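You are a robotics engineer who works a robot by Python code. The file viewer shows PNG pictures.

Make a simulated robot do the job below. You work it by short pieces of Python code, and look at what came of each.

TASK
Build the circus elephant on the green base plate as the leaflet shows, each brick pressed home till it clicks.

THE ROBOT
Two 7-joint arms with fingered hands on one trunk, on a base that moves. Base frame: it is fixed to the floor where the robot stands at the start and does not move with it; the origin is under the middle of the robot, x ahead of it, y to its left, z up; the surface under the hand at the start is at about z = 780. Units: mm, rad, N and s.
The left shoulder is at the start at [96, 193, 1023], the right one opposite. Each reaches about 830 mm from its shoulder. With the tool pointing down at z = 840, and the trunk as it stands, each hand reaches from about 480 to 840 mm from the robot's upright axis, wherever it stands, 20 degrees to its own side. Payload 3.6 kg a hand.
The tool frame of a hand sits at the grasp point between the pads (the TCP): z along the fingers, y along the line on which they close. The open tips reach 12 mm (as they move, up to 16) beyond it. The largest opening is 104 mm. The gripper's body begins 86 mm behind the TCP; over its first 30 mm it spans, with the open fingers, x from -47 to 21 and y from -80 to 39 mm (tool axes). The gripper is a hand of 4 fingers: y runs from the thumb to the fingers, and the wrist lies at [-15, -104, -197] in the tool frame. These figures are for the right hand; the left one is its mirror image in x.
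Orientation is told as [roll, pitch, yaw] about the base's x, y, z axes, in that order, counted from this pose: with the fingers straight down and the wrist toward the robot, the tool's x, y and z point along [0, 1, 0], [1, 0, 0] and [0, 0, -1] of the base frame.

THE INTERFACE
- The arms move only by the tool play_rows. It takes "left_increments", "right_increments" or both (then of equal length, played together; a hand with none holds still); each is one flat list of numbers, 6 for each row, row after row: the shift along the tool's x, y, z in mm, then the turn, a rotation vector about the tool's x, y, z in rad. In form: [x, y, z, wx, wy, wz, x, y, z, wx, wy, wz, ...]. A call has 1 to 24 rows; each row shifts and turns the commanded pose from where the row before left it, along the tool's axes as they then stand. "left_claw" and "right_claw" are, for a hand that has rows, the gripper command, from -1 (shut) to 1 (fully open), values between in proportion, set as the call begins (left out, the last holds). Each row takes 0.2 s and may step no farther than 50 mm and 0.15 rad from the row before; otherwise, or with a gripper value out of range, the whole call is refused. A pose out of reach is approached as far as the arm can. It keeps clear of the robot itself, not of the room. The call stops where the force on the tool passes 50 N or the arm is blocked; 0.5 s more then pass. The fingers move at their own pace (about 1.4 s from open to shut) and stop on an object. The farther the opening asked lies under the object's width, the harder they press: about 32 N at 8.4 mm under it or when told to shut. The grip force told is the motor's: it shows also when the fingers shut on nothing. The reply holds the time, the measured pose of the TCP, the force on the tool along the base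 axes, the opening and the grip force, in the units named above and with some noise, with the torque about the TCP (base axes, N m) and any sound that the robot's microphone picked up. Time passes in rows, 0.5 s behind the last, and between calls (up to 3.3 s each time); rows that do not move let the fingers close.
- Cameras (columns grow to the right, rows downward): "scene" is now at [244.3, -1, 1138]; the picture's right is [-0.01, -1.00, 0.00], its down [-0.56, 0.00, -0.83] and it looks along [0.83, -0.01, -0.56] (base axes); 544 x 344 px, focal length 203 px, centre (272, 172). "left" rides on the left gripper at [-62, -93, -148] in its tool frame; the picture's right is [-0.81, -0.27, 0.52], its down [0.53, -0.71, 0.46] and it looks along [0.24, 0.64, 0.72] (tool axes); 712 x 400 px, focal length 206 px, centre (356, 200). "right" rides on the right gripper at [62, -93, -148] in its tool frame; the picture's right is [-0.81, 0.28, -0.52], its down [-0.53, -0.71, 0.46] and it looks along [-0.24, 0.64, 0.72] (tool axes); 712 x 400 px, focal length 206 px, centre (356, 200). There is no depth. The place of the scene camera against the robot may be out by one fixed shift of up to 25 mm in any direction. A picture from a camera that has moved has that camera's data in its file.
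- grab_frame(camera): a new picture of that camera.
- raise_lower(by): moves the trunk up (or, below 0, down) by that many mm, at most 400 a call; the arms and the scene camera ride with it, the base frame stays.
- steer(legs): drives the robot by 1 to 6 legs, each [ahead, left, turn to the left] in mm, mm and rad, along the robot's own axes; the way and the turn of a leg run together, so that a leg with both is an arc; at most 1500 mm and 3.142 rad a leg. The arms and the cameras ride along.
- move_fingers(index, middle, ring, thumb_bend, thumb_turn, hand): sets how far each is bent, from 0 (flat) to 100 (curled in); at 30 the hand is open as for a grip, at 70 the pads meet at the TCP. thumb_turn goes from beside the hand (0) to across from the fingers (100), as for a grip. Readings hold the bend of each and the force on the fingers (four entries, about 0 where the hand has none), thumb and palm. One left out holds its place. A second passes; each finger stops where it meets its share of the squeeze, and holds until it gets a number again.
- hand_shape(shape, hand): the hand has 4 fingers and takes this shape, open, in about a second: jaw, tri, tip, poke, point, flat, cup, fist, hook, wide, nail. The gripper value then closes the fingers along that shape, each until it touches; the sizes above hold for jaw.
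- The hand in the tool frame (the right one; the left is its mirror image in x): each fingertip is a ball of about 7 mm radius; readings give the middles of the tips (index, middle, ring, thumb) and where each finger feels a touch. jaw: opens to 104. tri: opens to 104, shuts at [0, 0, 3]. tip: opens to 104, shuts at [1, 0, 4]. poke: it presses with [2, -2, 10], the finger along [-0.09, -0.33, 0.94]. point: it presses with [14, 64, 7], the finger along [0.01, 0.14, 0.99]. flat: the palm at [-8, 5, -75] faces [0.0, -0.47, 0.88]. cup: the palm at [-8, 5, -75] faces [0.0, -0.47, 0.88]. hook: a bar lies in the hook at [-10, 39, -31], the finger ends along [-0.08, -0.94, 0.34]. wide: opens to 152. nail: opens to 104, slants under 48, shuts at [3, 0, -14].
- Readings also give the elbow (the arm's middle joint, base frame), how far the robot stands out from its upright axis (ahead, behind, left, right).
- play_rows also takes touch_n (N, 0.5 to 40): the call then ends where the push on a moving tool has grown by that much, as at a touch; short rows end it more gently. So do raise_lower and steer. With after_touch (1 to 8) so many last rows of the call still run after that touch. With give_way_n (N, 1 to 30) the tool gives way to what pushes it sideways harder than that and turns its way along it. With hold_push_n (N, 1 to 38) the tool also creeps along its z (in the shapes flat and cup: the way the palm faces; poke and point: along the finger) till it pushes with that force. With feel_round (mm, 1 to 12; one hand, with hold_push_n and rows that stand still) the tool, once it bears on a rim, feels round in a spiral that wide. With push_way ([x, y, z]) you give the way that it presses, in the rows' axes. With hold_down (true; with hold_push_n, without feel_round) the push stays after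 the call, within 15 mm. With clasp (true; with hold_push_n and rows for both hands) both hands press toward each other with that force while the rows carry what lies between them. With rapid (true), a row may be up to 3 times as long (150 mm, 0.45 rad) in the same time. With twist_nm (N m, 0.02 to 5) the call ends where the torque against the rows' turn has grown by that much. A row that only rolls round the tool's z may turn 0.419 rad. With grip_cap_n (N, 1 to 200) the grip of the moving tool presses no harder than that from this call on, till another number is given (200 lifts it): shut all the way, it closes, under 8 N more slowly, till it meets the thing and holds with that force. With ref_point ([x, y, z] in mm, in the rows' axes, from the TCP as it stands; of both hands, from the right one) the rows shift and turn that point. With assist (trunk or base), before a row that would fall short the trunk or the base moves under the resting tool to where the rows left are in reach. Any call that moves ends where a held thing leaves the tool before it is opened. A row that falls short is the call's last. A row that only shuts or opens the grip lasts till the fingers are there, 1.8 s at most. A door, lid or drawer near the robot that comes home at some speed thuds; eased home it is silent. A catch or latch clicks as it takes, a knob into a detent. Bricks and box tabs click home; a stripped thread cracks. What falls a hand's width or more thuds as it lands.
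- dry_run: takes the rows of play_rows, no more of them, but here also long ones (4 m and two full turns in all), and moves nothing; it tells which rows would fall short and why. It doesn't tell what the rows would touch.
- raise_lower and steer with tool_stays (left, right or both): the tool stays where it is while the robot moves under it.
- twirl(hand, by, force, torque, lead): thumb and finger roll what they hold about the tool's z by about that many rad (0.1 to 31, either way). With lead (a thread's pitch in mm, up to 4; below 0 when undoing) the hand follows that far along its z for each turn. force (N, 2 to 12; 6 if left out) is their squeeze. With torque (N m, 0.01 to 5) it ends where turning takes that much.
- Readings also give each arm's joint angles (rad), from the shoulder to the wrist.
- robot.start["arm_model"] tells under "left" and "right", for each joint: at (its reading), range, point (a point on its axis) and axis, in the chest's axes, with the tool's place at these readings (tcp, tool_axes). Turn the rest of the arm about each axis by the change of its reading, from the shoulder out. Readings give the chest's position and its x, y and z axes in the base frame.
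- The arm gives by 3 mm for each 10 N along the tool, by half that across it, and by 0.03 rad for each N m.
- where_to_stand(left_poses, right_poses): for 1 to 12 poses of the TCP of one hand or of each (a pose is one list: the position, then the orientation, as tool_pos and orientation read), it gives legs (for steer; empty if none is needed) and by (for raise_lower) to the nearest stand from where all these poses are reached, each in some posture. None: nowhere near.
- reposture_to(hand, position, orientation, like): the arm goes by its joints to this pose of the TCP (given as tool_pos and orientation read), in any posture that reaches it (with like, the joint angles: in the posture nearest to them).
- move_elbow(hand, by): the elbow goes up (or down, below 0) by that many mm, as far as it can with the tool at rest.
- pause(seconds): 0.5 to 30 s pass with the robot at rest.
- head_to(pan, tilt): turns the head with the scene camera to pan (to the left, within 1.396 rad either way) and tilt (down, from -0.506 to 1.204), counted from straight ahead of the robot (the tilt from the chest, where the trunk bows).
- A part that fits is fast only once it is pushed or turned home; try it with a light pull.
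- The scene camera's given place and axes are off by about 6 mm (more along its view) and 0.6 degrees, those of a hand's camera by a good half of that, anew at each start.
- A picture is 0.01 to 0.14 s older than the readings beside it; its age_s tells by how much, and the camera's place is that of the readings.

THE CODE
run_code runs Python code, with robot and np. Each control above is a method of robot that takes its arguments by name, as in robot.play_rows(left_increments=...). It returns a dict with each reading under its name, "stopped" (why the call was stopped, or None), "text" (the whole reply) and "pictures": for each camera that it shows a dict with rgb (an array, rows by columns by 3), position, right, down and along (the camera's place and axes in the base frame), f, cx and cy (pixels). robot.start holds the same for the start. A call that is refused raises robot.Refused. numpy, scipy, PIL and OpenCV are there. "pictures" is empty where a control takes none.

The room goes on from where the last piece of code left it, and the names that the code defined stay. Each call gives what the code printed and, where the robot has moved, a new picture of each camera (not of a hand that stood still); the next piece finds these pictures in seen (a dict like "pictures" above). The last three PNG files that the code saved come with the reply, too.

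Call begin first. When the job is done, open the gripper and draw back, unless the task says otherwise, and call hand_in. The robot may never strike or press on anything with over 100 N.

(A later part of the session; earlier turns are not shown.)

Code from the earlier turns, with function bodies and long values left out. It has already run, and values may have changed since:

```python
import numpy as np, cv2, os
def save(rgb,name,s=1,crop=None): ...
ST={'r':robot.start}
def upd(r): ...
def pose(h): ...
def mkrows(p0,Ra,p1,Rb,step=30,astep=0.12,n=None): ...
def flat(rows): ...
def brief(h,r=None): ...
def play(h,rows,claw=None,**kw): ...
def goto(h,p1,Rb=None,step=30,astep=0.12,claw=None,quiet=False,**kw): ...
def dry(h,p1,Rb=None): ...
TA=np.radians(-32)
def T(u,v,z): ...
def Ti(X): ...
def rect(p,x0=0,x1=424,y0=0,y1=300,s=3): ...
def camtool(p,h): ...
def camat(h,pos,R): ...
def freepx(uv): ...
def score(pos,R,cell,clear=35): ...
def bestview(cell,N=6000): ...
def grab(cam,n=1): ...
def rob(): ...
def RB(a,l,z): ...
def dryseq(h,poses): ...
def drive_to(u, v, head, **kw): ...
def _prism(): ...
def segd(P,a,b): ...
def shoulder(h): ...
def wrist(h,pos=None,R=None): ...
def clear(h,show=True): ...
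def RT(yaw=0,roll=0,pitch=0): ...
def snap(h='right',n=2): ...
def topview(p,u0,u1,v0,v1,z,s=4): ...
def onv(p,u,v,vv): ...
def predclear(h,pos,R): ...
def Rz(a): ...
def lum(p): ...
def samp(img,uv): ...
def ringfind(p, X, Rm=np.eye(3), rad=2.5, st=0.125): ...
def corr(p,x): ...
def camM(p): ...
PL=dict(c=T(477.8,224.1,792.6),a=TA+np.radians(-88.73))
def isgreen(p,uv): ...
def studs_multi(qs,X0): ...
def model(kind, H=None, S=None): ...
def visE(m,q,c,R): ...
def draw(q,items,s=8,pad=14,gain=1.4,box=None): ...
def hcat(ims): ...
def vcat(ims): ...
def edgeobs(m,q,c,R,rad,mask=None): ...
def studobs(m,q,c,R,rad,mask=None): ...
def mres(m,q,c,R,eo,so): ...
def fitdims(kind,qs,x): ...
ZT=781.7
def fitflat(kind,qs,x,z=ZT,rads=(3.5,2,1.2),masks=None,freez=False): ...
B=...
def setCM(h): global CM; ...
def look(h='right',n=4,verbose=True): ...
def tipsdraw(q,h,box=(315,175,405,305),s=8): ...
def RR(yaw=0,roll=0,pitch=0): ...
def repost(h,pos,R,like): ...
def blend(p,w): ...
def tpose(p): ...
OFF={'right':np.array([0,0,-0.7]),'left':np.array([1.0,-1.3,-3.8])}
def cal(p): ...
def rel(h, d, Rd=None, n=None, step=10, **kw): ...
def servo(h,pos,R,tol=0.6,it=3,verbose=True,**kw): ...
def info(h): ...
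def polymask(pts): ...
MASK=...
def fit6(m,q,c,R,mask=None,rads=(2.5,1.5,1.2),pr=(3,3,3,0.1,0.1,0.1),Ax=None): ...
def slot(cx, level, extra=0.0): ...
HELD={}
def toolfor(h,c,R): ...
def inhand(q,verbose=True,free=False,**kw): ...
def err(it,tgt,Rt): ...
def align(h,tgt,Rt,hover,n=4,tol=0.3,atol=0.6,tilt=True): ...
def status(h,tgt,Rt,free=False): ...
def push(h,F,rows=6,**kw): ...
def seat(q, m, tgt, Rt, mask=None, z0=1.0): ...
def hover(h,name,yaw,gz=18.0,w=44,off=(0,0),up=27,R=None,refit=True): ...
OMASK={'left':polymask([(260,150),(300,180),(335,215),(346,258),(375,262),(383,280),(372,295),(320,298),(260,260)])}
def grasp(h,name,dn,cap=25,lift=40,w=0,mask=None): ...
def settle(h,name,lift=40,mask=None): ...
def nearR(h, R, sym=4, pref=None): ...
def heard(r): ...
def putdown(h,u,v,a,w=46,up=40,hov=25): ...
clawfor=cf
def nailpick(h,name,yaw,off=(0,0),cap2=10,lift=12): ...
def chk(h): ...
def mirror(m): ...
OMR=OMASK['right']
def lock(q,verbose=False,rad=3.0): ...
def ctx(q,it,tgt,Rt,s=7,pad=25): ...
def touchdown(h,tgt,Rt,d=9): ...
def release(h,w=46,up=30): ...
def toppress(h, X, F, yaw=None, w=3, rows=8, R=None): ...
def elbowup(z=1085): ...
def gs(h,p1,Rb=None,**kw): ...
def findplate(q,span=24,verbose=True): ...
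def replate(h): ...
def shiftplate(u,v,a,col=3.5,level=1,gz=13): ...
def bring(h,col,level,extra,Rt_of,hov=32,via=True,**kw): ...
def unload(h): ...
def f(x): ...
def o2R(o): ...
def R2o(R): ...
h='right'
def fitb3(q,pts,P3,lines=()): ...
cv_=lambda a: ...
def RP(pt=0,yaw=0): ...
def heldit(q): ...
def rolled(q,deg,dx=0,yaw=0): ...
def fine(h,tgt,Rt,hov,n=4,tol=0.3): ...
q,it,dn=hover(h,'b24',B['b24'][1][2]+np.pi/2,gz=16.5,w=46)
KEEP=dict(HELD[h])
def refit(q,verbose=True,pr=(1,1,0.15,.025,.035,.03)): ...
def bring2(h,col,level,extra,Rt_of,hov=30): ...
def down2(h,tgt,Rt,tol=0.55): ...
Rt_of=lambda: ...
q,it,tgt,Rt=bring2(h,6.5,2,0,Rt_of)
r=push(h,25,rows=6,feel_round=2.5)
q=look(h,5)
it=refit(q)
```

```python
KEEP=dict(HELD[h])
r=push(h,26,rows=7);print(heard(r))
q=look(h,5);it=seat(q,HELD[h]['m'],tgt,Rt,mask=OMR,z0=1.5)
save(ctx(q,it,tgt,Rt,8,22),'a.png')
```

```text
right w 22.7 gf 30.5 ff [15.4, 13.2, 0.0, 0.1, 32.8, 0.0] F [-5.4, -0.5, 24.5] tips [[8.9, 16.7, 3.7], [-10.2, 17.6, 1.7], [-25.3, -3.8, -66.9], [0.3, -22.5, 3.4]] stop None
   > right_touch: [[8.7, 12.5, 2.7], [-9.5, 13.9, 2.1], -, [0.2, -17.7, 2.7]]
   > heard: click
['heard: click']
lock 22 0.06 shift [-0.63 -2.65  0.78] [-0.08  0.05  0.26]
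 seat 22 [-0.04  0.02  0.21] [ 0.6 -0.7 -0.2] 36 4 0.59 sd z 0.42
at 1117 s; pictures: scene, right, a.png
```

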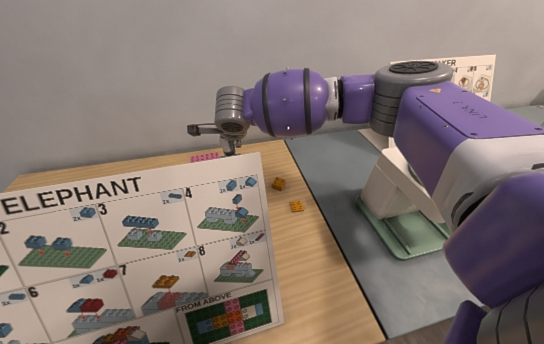

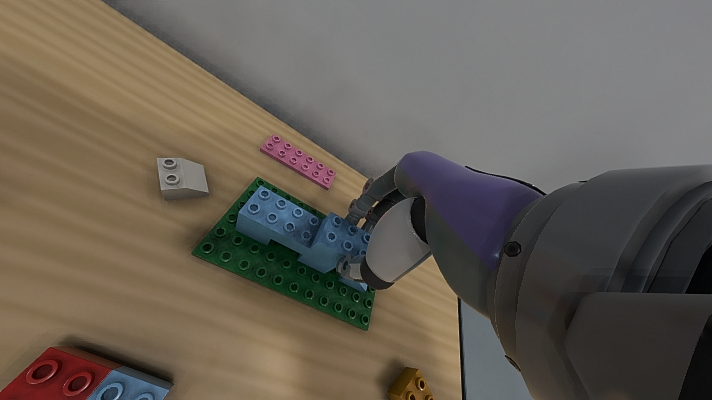

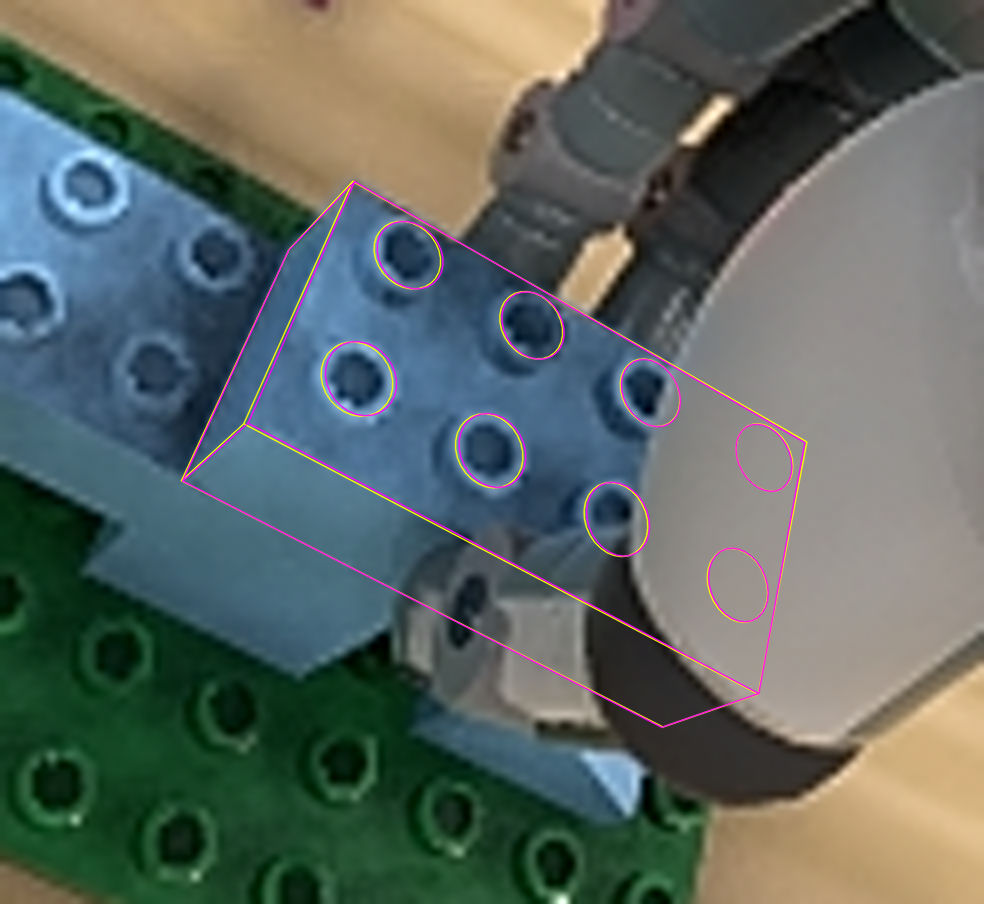

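```python
release(h,46,35)
q=replate(h);it=seat(q,model((4,2,'H')),slot(6.5,2),Rz(PL['a']),mask=OMR);save(draw(q,[it],7,25),'a.png')
Xr=T(340.1,313.9,ZT+23.8)
for y_ in(90,100,110): print(y_,predclear(h,Xr+[0,0,10],RT(np.radians(y_))),predclear(h,Xr+[0,0,45],RT(np.radians(y_))))
r=gs(h,T(400,290,885)+OFF[h],RT(np.pi/2),claw=clawfor(3))
r=gs(h,Xr+[0,0,32]+OFF[h],RT(np.radians(90)))
q=look(h,4);x4,it=fitflat(B['red'][0],[q],B['red'][1],masks=[OMASK[h]]);print(x4);save(draw(q,[it],7,35),'b.png');info(h)
```

```text
unloaded [0.3 1.1 2. ]
 released [] [] [0.2, -0.8, -0.6]
plate 21 [475.78 225.58 792.6 ] -89.13
 seat 21 [ 0.    0.03 -0.09] [ 0.5 -0.2 -0. ] 40 6 0.5 sd z 0.34
90 {'el': array([ 247.,  -51., 1091.]), 'D': 440, 'leaf': [192, 101, 78, 72], 'mix': [173, 173]} {'el': array([ 245.,  -58., 1095.]), 'D': 434, 'leaf': [198, 102, 94, 56], 'mix': [174, 174]}
100 {'el': array([ 250.,  -41., 1089.]), 'D': 458, 'leaf': [185, 110, 78, 87], 'mix': [174, 174]} {'el': array([ 249.,  -47., 1093.]), 'D': 452, 'leaf': [190, 112, 94, 72], 'mix': [176, 176]}
110 {'el': array([ 254.,  -28., 1086.]), 'D': 476, 'leaf': [174, 115, 78, 104], 'mix': [178, 178]} {'el': array([ 253.,  -34., 1092.]), 'D': 470, 'leaf': [180, 117, 94, 91], 'mix': [180, 180]}
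sh [ -48.   54. 1110.] el [ 245.  -51. 1086.] wr [ 416.  186. 1079.] tcp [401.6 289.9 881.6] {'leaf': [192, 143, 163, 114], 'mix': [169, 169, 352, 327]}
sh [ -48.   53. 1109.] el [ 243.  -54. 1077.] wr [ 355.  211. 1038.] tcp [339.7 314.6 841.2] {'leaf': [193, 100, 90, 59], 'mix': [159, 159, 346, 339]}
lock 10 0.05 shift [-0.14  0.12 -0.03] [-0.01  0.01  0.06]
[340.82 315.43   1.54 781.7 ]
right w 3.2 gf 0.2 ff [0.0, 0.0, 0.1, 0.1, 0.0, 0.0] F [-0.2, -0.1, -0.4] tips [[9.0, 8.1, 3.6], [-8.4, 9.2, 4.0], [-24.8, -7.2, -54.2], [0.1, -9.2, 2.8]] stop None
at 1132 s; pictures: scene, right, a.png, b.png
```

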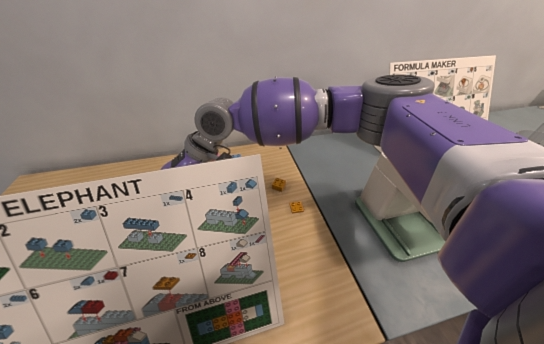

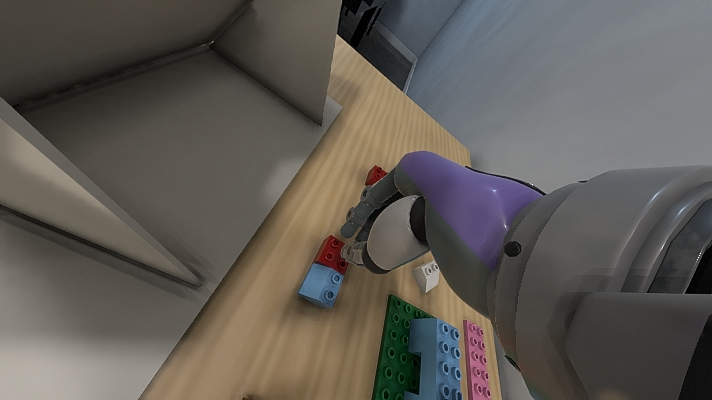

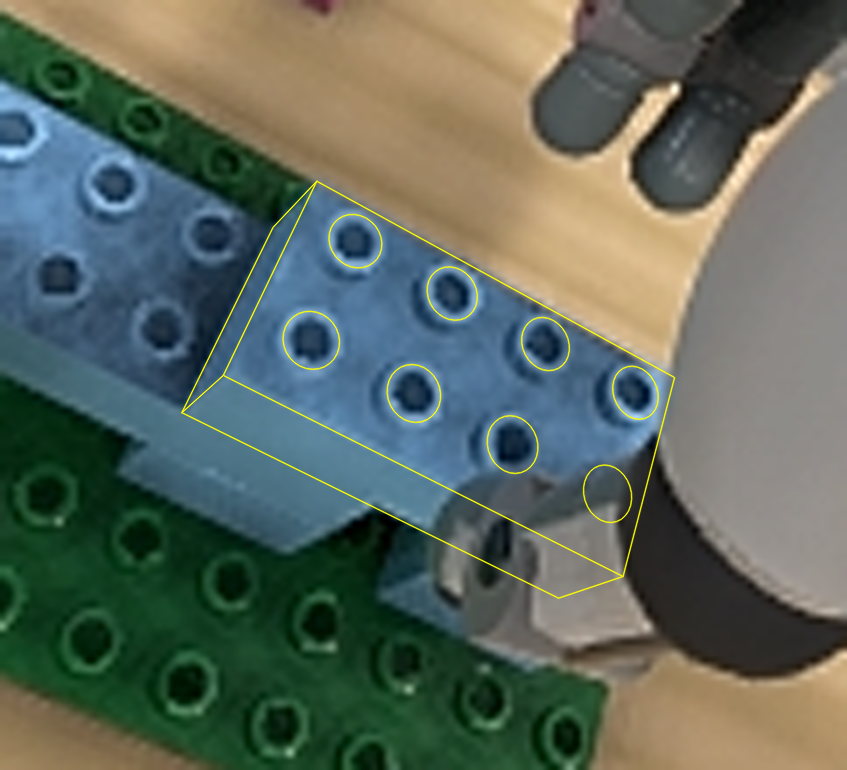

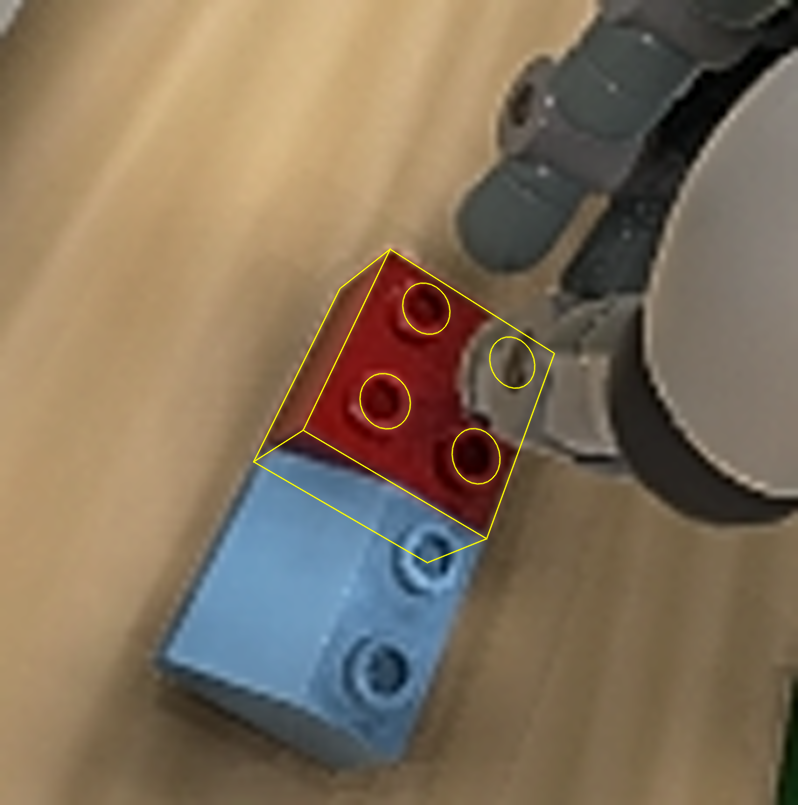

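```python
B['red']=(B['red'][0],x4[:3]);tp,tR=tpose(q);d_=T(x4[0],x4[1]+1,ZT+23.8+17)-tp
r=rel(h,d_,step=5);r=rel(h,[0,0,-12],n=12,touch_n=2);print(r['stopped'] is not None,Ti(pose(h)[0]-OFF[h]),r[h+'_finger forces'])
assert r['stopped']
r=rel(h,Rz(TA)@[45,30,0],n=14,hold_push_n=3.5);info(h)
r=rel(h,[0,0,28],step=5);r=play(h,[[0]*6]*4,claw=clawfor(46))
q=look(h,4);x4,it=fitflat(B['red'][0],[q],[x4[0]+45,x4[1]+30,x4[2]],masks=[OMASK[h]],rads=(5,3,2,1.2));print(x4);save(draw(q,[it],7,45),'b.png')
```

```text
True [342.6 316.2 816.2] [0.6, 0.1, 0.0, 0.0, 0.0, 0.0]
right w 3.3 gf 0.1 ff [0.0, 0.0, 0.0, 0.0, 0.0, 0.0] F [0.1, -0.3, 0.0] tips [[9.0, 8.1, 3.6], [-8.4, 9.2, 4.0], [-24.8, -7.2, -54.2], [0.2, -9.8, 2.8]] stop None
lock 8 0.03 shift [-0.47  1.48 -0.09] [ 0.03 -0.02  0.06]
[383.88 355.18   1.46 781.7 ]
at 1142 s; pictures: scene, right, b.png
```

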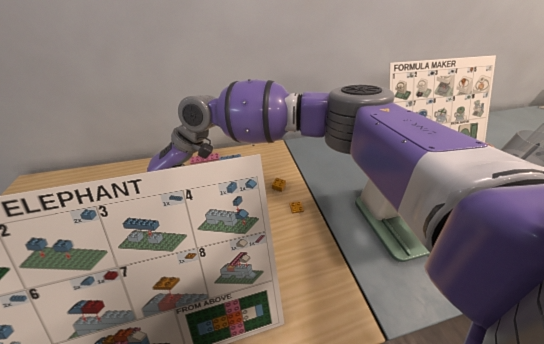

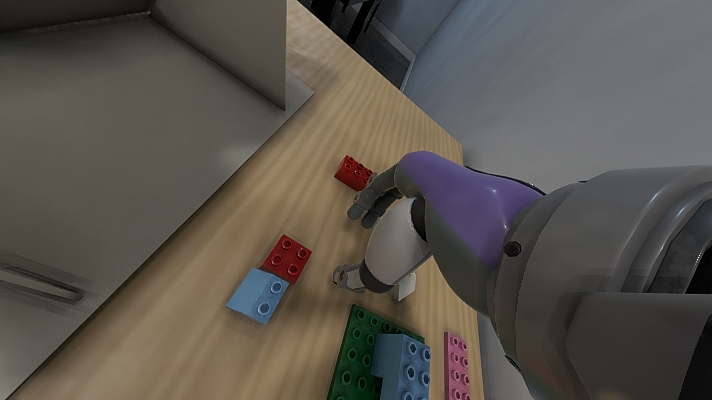

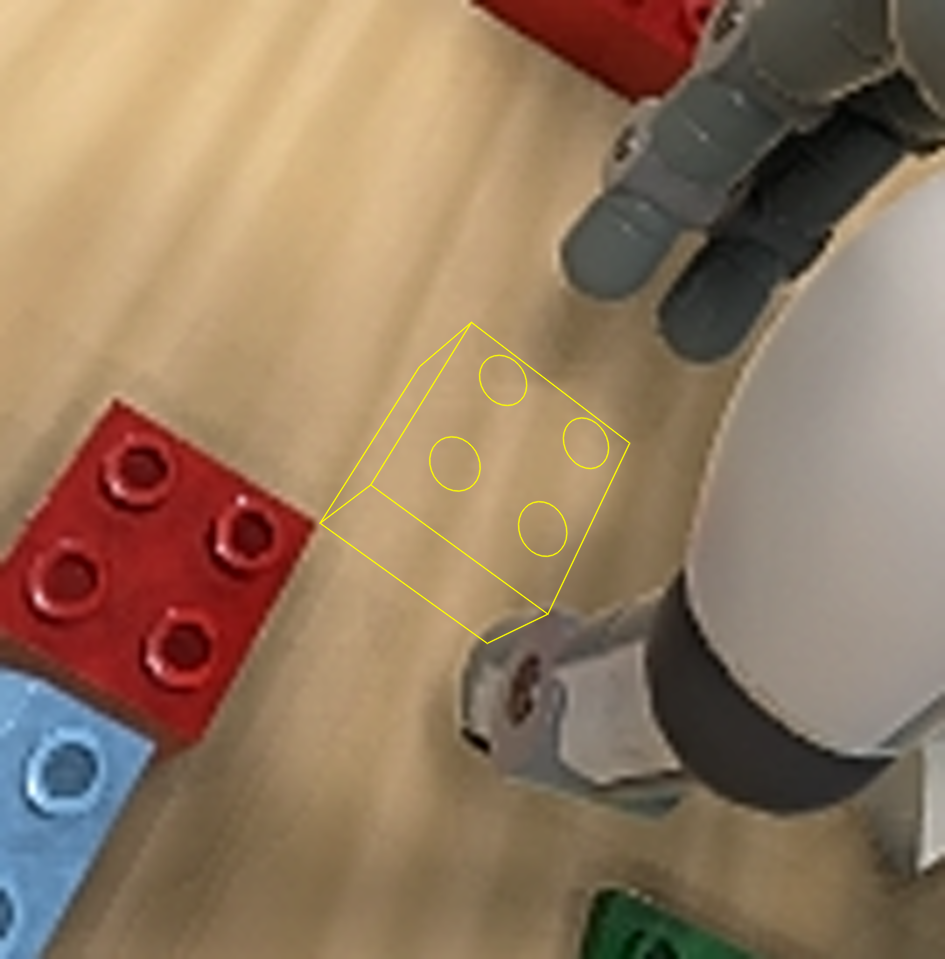

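```python
its=[]
for n_,x0_ in dict(red=[346,319,1.55],b1=[339.5,283,3.1]).items():
    x4,it=fitflat(B[n_][0],[q],x0_,masks=[OMASK[h]],rads=(4,3,2,1.2));B[n_]=(B[n_][0],x4[:3]);its.append(it);print(n_,x4[:2].round(1),np.degrees(x4[2]).round(1))
save(draw(q,its,6,15),'c.png')
xr=B['red'][1]
r=gs(h,T(xr[0],xr[1],ZT+23.8+28)+OFF[h],RT(xr[2]),claw=clawfor(3));r=play(h,[[0]*6]*3)
q=servo(h,T(xr[0],xr[1],ZT+23.8+17),RT(xr[2]),tol=0.8,it=2)
r=rel(h,[0,0,-12],n=12,touch_n=3);assert r['stopped']
r=push(h,5,rows=6);print(Ti(pose(h)[0]-OFF[h]))
r=rel(h,Rz(TA)@[12,10,0],n=10,hold_push_n=5);info(h);print(Ti(pose(h)[0]-OFF[h]))
q=look(h,4);x4,it=fitflat(B['red'][0],[q],[xr[0]+12,xr[1]+10,xr[2]],masks=[OMASK[h]],rads=(3,2,1.2));print(x4);save(draw(q,[it],7,35),'b.png')
```

```text
red [345.2 317.4] 87.2
b1 [339.4 283.7] 177.9
 elbow 1059.7 -> 1082.7
sh [ -47.   55. 1107.] el [ 248.  -49. 1092.] wr [ 355.  211. 1029.] tcp [344.7 316.6 832.4] {'leaf': [191, 101, 90, 64], 'mix': [174, 174, 344, 343]}
 servo 11 [  0.92  -0.2  -10.04] 0.35
 servo 10 [ 0.92 -0.27 -0.92] 0.33
 servo 11 [-0.31  0.03  1.15] 0.3
right w 3.6 gf 0.1 ff [4.2, 0.9, 0.0, 0.0, 0.0, 0.1] F [-0.4, -0.1, 5.0] tips [[8.9, 7.6, 4.5], [-8.8, 7.6, 3.7], [-25.0, -6.9, -55.4], [0.1, -10.5, 2.9]] stop None
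   > right_touch: [[5.7, 10.3, 11.4], [-13.5, 6.4, 11.7], -, -]
[346.81 317.77 816.  ]
right w 4.4 gf 0.0 ff [0.0, 0.1, 0.0, 0.0, 0.3, 0.0] F [-0.2, -0.1, 0.2] tips [[7.5, 9.4, 3.5], [-9.2, 8.8, 3.6], [-25.0, -6.9, -55.4], [-1.0, -8.8, 2.4]] stop None
[358.05 327.15 812.7 ]
lock 10 0.04 shift [0.18 1.16 0.1 ] [0.01 0.01 0.16]
[354.82 326.48   1.56 781.7 ]
at 1154 s; pictures: scene, right, c.png, b.png
```

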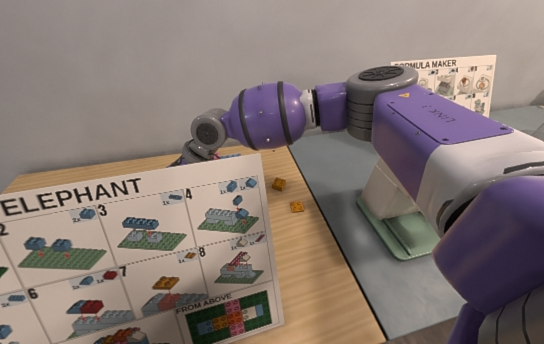

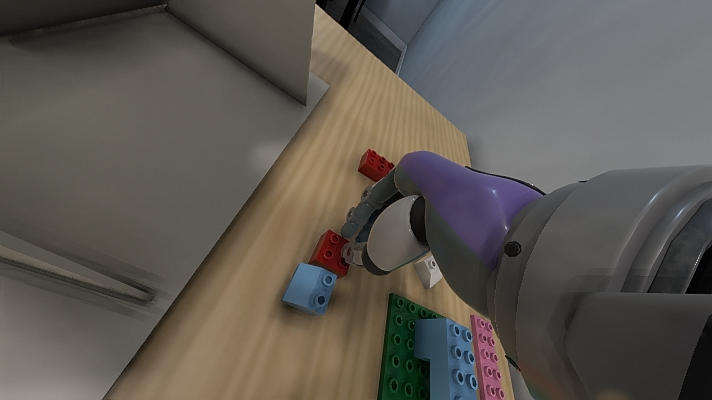

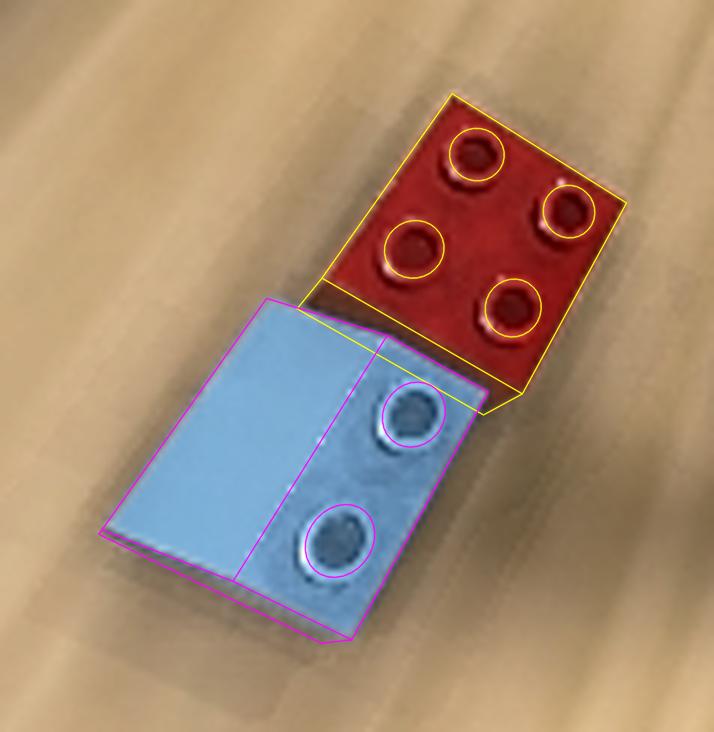

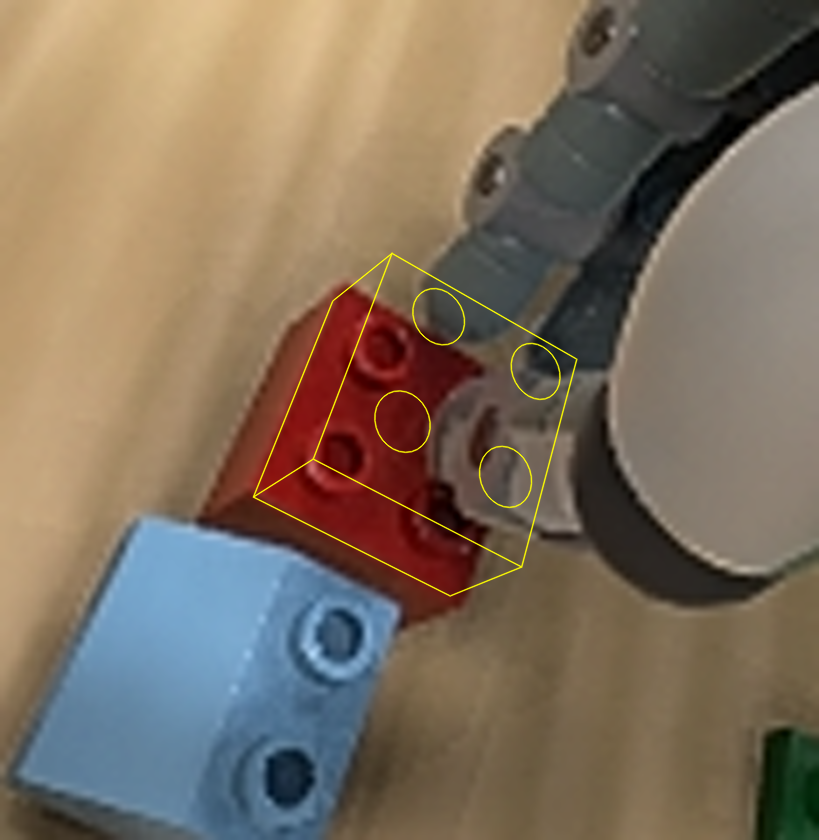

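```python
r=rel(h,[0,0,18],step=4)
q=look(h,4);its=[]
for n_,x0_ in dict(red=[347,320,1.55],b1=[339.5,283,3.1]).items():
    x4,it=fitflat(B[n_][0],[q],x0_,masks=[OMASK[h]],rads=(4,3,2,1.2));B[n_]=(B[n_][0],x4[:3]);its.append(it);print(n_,x4[:2].round(1),np.degrees(x4[2]).round(1))
save(draw(q,its,6,15),'c.png')
xr=B['red'][1];Rp_=RT(np.radians(113))
X_=T(xr[0]-33,xr[1]+0.5,ZT+14.5)
print(predclear(h,X_,Rp_),predclear(h,X_+[0,0,30],Rp_));print(ST['r']["right joints allow a turn about the tool's z of"])
```

```text
lock 12 0.06 shift [-0.54  0.9   0.22] [-0.01  0.01  0.11]
red [349.5 318.4] 86.6
b1 [340.  283.9] 177.0
{'el': array([ 257.,  -21., 1082.]), 'D': 467, 'leaf': [168, 104, 49, 98], 'mix': [179, 179]} {'el': array([ 256.,  -28., 1086.]), 'D': 460, 'leaf': [174, 105, 62, 83], 'mix': [178, 178]}
[3.316, -2.443]
at 1156 s; pictures: scene, right, c.png
```

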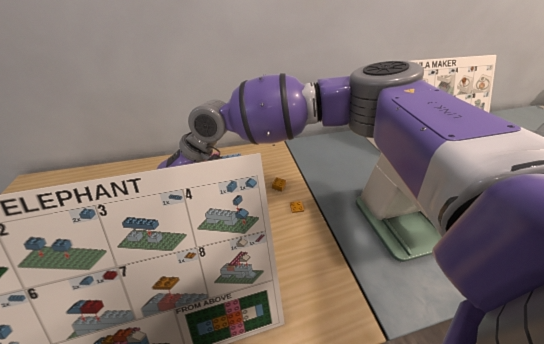

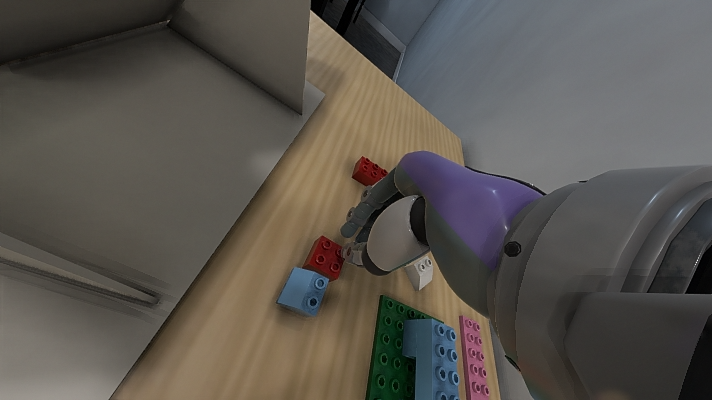

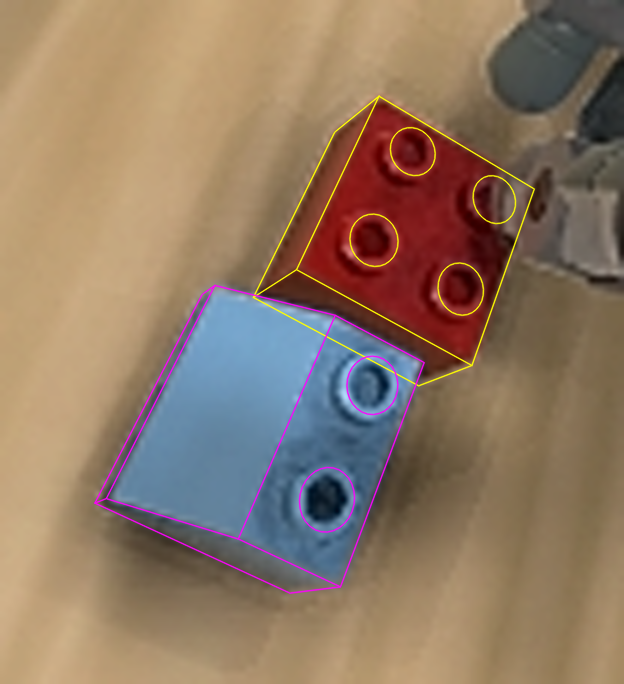

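```python
X_=T(xr[0]-33,xr[1]+2,ZT+17)
r=gs(h,T(xr[0]-10,xr[1]+2,ZT+48)+OFF[h],Rp_)
r=gs(h,X_+[0,0,28]+OFF[h],Rp_);q=look(h,4);tp,tR=tpose(q);print(Ti(tp))
r=rel(h,X_-tp,step=3,touch_n=2);assert not r['stopped']
r=rel(h,Rz(TA)@[25,5,0],step=2.5,touch_n=3);info(h)
q=look(h,4);save(draw(q,its,5,45),'b.png')
```

```text
sh [ -47.   54. 1107.] el [ 254.  -19. 1074.] wr [ 395.  230. 1025.] tcp [340.6 319.4 827.7] {'leaf': [166, 113, 84, 104], 'mix': [172, 172, 368, 326]}
sh [ -47.   54. 1107.] el [ 253.  -29. 1075.] wr [ 369.  233. 1023.] tcp [314.8 322.5 826. ] {'leaf': [173, 102, 61, 81], 'mix': [168, 168, 365, 328]}
lock failed 2
[314.27 321.8  826.55]
right w 4.7 gf 0.0 ff [0.1, 0.1, 0.1, 0.1, 0.0, 0.1] F [-0.1, -0.2, 0.0] tips [[7.5, 9.4, 3.5], [-9.2, 8.8, 3.6], [-25.0, -6.9, -55.4], [0.2, -8.7, 1.9]] stop None
lock failed 3
at 1164 s; pictures: scene, right, b.png
```

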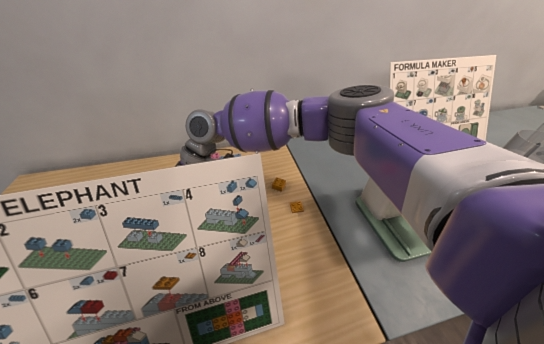

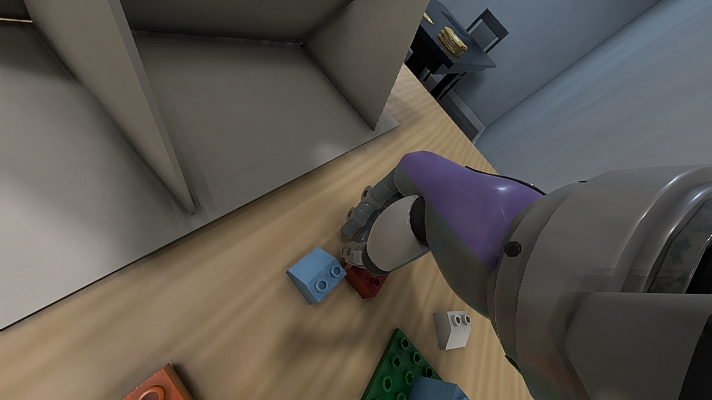

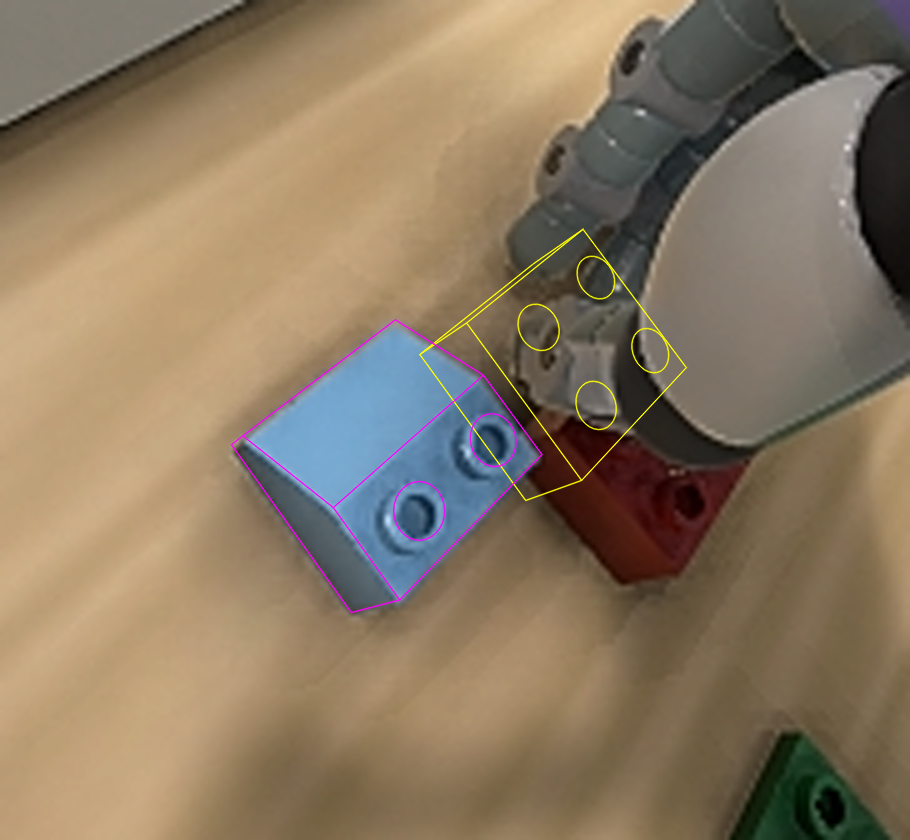

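```python
r=rel(h,Rz(TA)@[21,4,0],step=2.5,touch_n=3);print(r['stopped'])
r=rel(h,Rz(TA)@[-5,0,0],n=2);r=rel(h,[0,0,32],step=6)
r=gs(h,T(392,322,ZT+55)+OFF[h],RT(np.pi/2),claw=clawfor(46));q=look(h,4)
save(topview(q,300,460,240,400,ZT+19.2,5),'a.png')
```

```text
None
sh [ -47.   55. 1106.] el [ 255.  -24. 1085.] wr [ 408.  217. 1031.] tcp [391.7 321.5 834.4] {'leaf': [171, 123, 133, 110], 'mix': [179, 179, 360, 345]}
lock 10 0.06 shift [-0.3   1.61  0.61] [ 0.02 -0.04  0.08]
at 1170 s; pictures: scene, right, a.png
```

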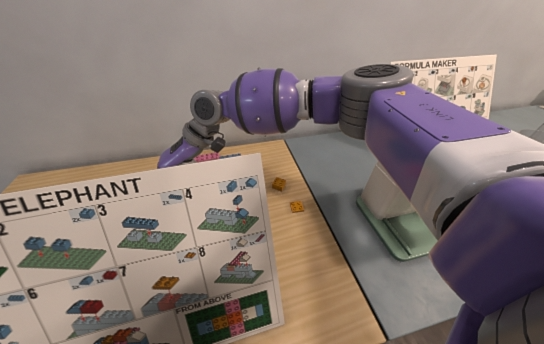

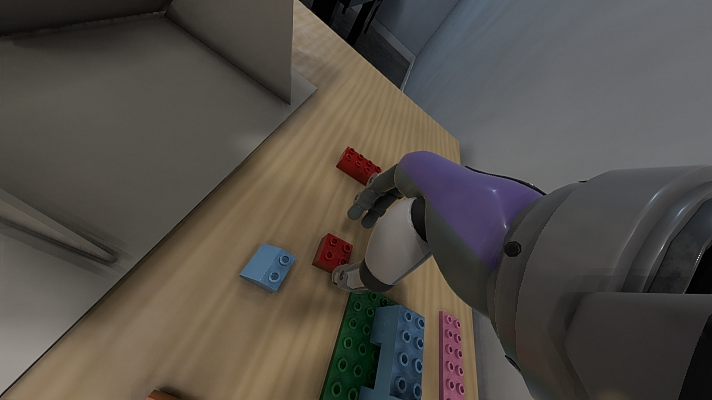

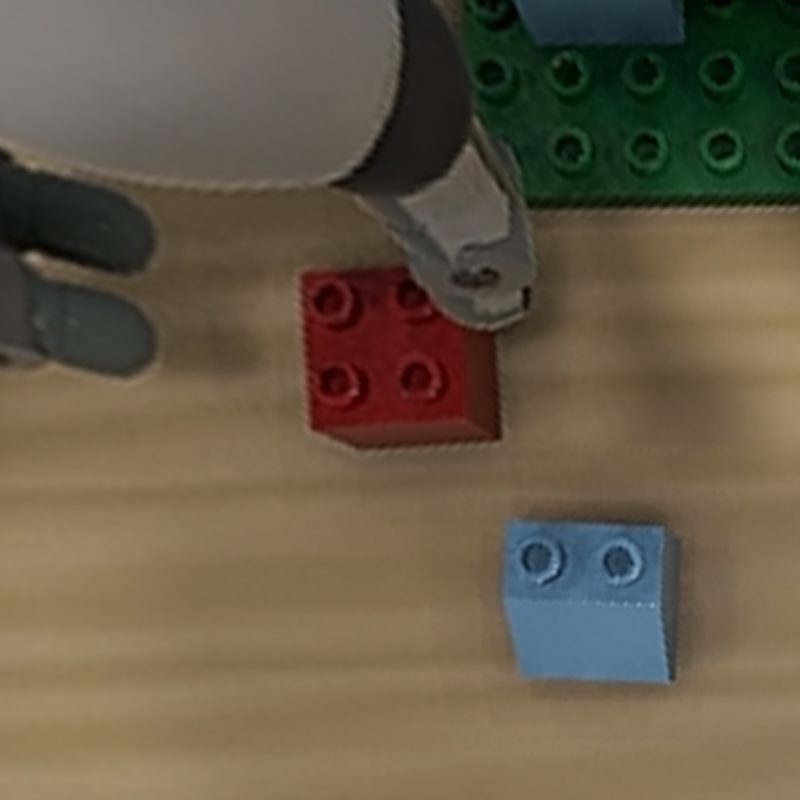

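```python
for n_,x0_ in dict(red=[391,323,1.62],b1=[340,283.5,3.09]).items():
    x4,it=fitflat(B[n_][0],[q],x0_,masks=[OMASK[h]],rads=(4,3,2,1.2));B[n_]=(B[n_][0],x4[:3]);print(n_,x4[:2].round(1),np.degrees(x4[2]).round(1))
q,it,dn=hover(h,'red',B['red'][1][2],gz=16.5,w=46)
save(draw(q,[it],7,25),'b.png')
q=grasp(h,'red',dn,cap=26,lift=45,mask=OMASK[h]);info(h);KEEP=dict(HELD[h])
```

```text
red [391.1 323.4] 93.6
b1 [339.6 283.8] 177.3
sh [ -47.   55. 1106.] el [ 258.  -22. 1084.] wr [ 411.  221. 1031.] tcp [390.6 324.  833.9] {'leaf': [169, 125, 132, 114], 'mix': [180, 180, 365, 345]}
 hover 9 [391.1 323.4] 94.1 [ 1.3 -2.6 -9.3] 0.7
 hover 8 [391.  323.5] 93.8 [-0.1 -0.6  0.9] 0.4
 hover 8 [391.  323.5] 93.9 [ 0.1  0.4 -0.2] 0.2
right w 23.1 gf 26.0 ff [13.6, 12.2, 0.1, 0.0, 25.7, 0.1] F [0.0, 0.1, -1.1] tips [[9.1, 20.2, 4.1], [-8.3, 21.4, 4.0], [-24.3, -5.4, -64.9], [0.5, -19.7, 2.8]] stop None
   > right_touch: [[9.3, 16.4, 3.9], [-9.7, 16.7, 3.6], -, [0.3, -15.1, 2.7]]
 expect [-0.46  0.61 17.15]
 inhand [-0.6   0.6  17.17] rpy [  -0.5    0.  -174.6] 35 2 0.56 [0.21 0.32 0.15] [0.8 0.6 0.5]
 inhand [-0.64  1.76 19.06] rpy [  -0.8   -0.5 -176.4] 33 3 0.41 [0.33 0.66 0.91] [0.8 0.6 0.4]
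 inhand [-0.11  0.62 17.18] rpy [  -1.1   -0.7 -176.6] 33 3 0.57 [0.2  0.32 0.15] [0.8 0.6 0.4]
23.2 [14.1, 11.4, 0.1, 0.0, 25.6, 0.0]
right w 23.2 gf 26.1 ff [14.1, 11.4, 0.1, 0.0, 25.6, 0.0] F [0.0, -0.3, 0.4] tips [[9.1, 20.2, 4.1], [-8.1, 19.6, 3.2], [-25.1, -3.6, -65.6], [1.2, -20.5, 2.4]] stop None
   > right_touch: [[9.4, 16.0, 4.3], [-8.2, 16.1, 3.1], -, [1.0, -15.2, 2.5]]
at 1181 s; pictures: scene, right, b.png, a.png
```

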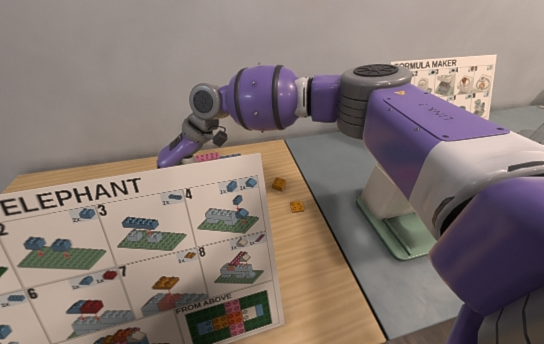

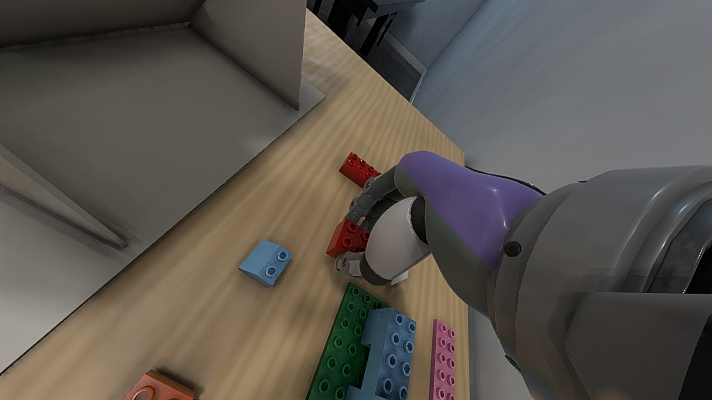

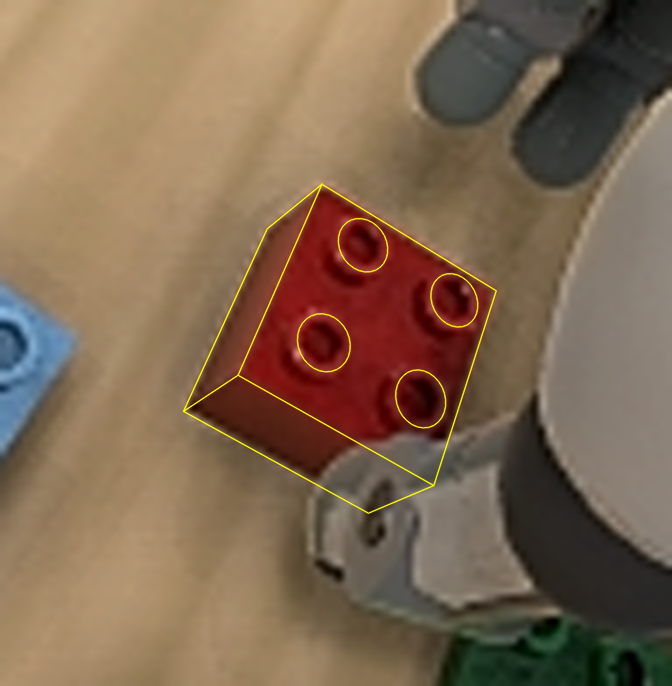

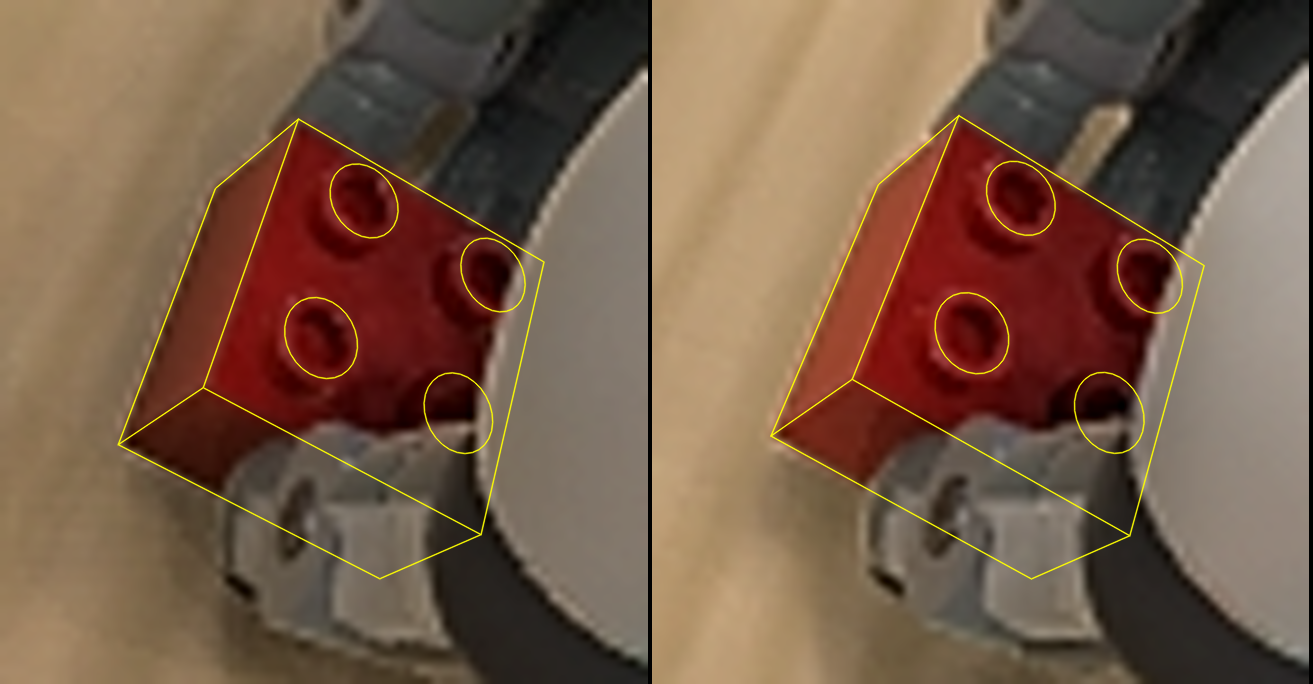

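```python
r=rel(h,[0,0,40],step=8)
Rt_of=lambda:Rz(PL['a']+np.pi/2)
q,it,tgt,Rt=bring2(h,3.5-2.5/16,2,0,Rt_of,hov=36)
tgt=slot(3.5,2)
save(ctx(q,it,tgt,Rt,8,22),'a.png');print(ST['r'][h+'_wrist_force'])
```

```text
[474.9 251.8 879.6] [0.02 0.01 0.01] {'el': array([ 255.,  -26., 1101.]), 'D': 460, 'leaf': [176, 107, 150, 159], 'mix': [192, 192]}
sh [ -47.   54. 1111.] el [ 257.  -29. 1128.] wr [ 374.  232. 1076.] tcp [475.4 252.2 878.6] {'leaf': [185, 118, 153, 158], 'mix': [216, 216, 375, 444]}
 grip 22.9 [13.1, 12.1, 0.1, 0.0, 25.2, 0.0] []
plate 23 [476.  224.6 792.6] -89.11
 refit [-0.31 -0.43  0.03] [ 0.   0.7 -1.3] 33 2 0.66
 fine 23 [-1.38 -1.73 36.57] [0.  0.4 1.3]
 fine 23 [0.51 0.79 7.09] [-0.   0.5  0.2]
 fine 23 [-0.36  0.06  7.09] [-0.2 -0.1 -0.3]
 refit [-0.15 -0.43  0.03] [ 0.   0.9 -1.5] 30 3 0.75
(array([-0.53,  0.06,  7.09]), array([-0.14,  0.15, -0.04]))
[1.2, 0.1, 0.0]
at 1192 s; pictures: scene, right, a.png
```

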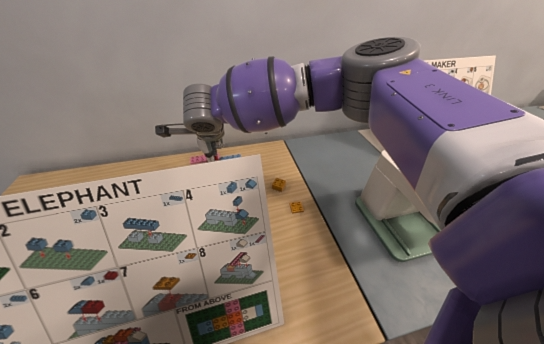

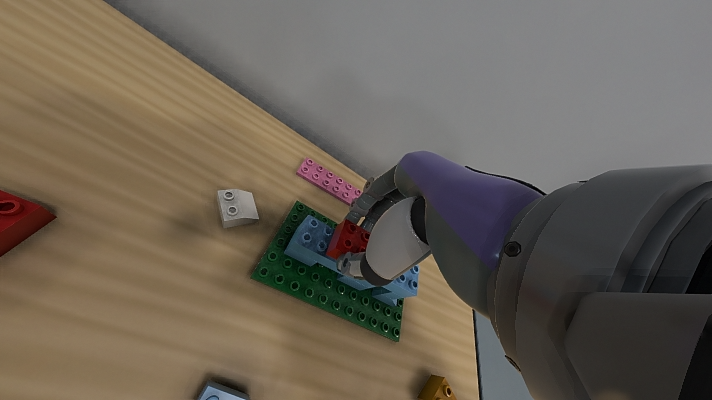

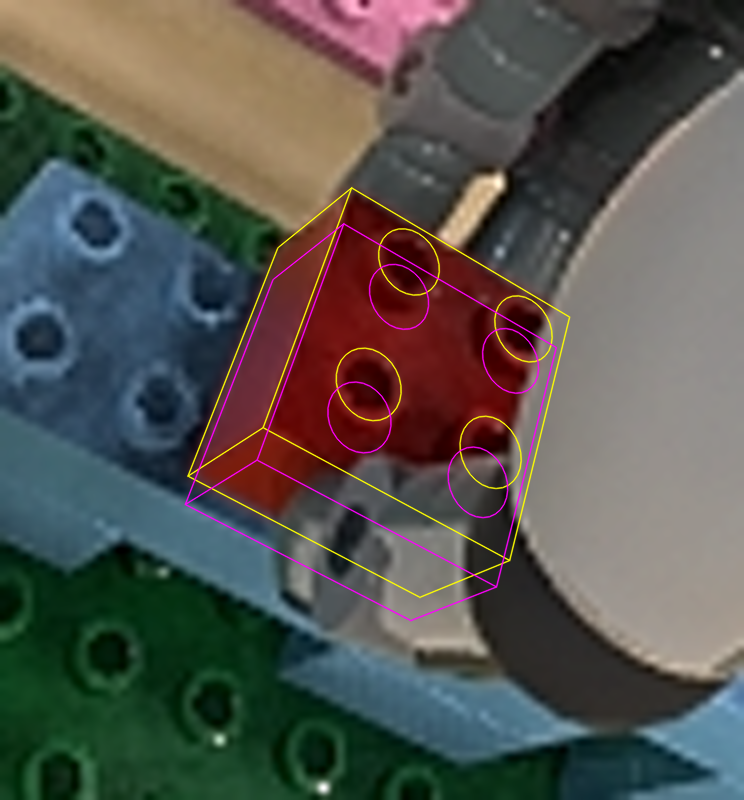

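```python
KEEP=dict(HELD[h])
q,it=down2(h,tgt,Rt)
q=replate(h);tgt=slot(3.5,2);Rt=Rt_of();it=refit(q);print(err(it,tgt,Rt))
save(ctx(q,it,tgt,Rt,8,22),'a.png')
```

```text
fine 23 [-2.93  0.11  7.04] [-0.1  0.1 -0.1]
 fine 23 [ 0.22 -0.34  7.18] [ 0.3  0.1 -0.1]
 touch True []
 at [0.48 0.86 2.62] [0.3 0.1 0.6] [0.6, 0.8, -0.4]
 at [0.45 0.85 2.55] [0.3 0.  0.5] [0.3, 0.8, -0.2]
 at [0.3  0.91 3.85] [0.4 0.1 0.6] [1.1, 0.8, -0.7]
plate 23 [473.49 224.8  792.6 ] -89.73
 refit [ 0.03 -0.21 -0.  ] [-0.3  0.2  0.5] 30 4 0.62
(array([0.33, 0.66, 3.76]), array([0.68, 0.3 , 0.04]))
at 1200 s; pictures: scene, right, a.png
```

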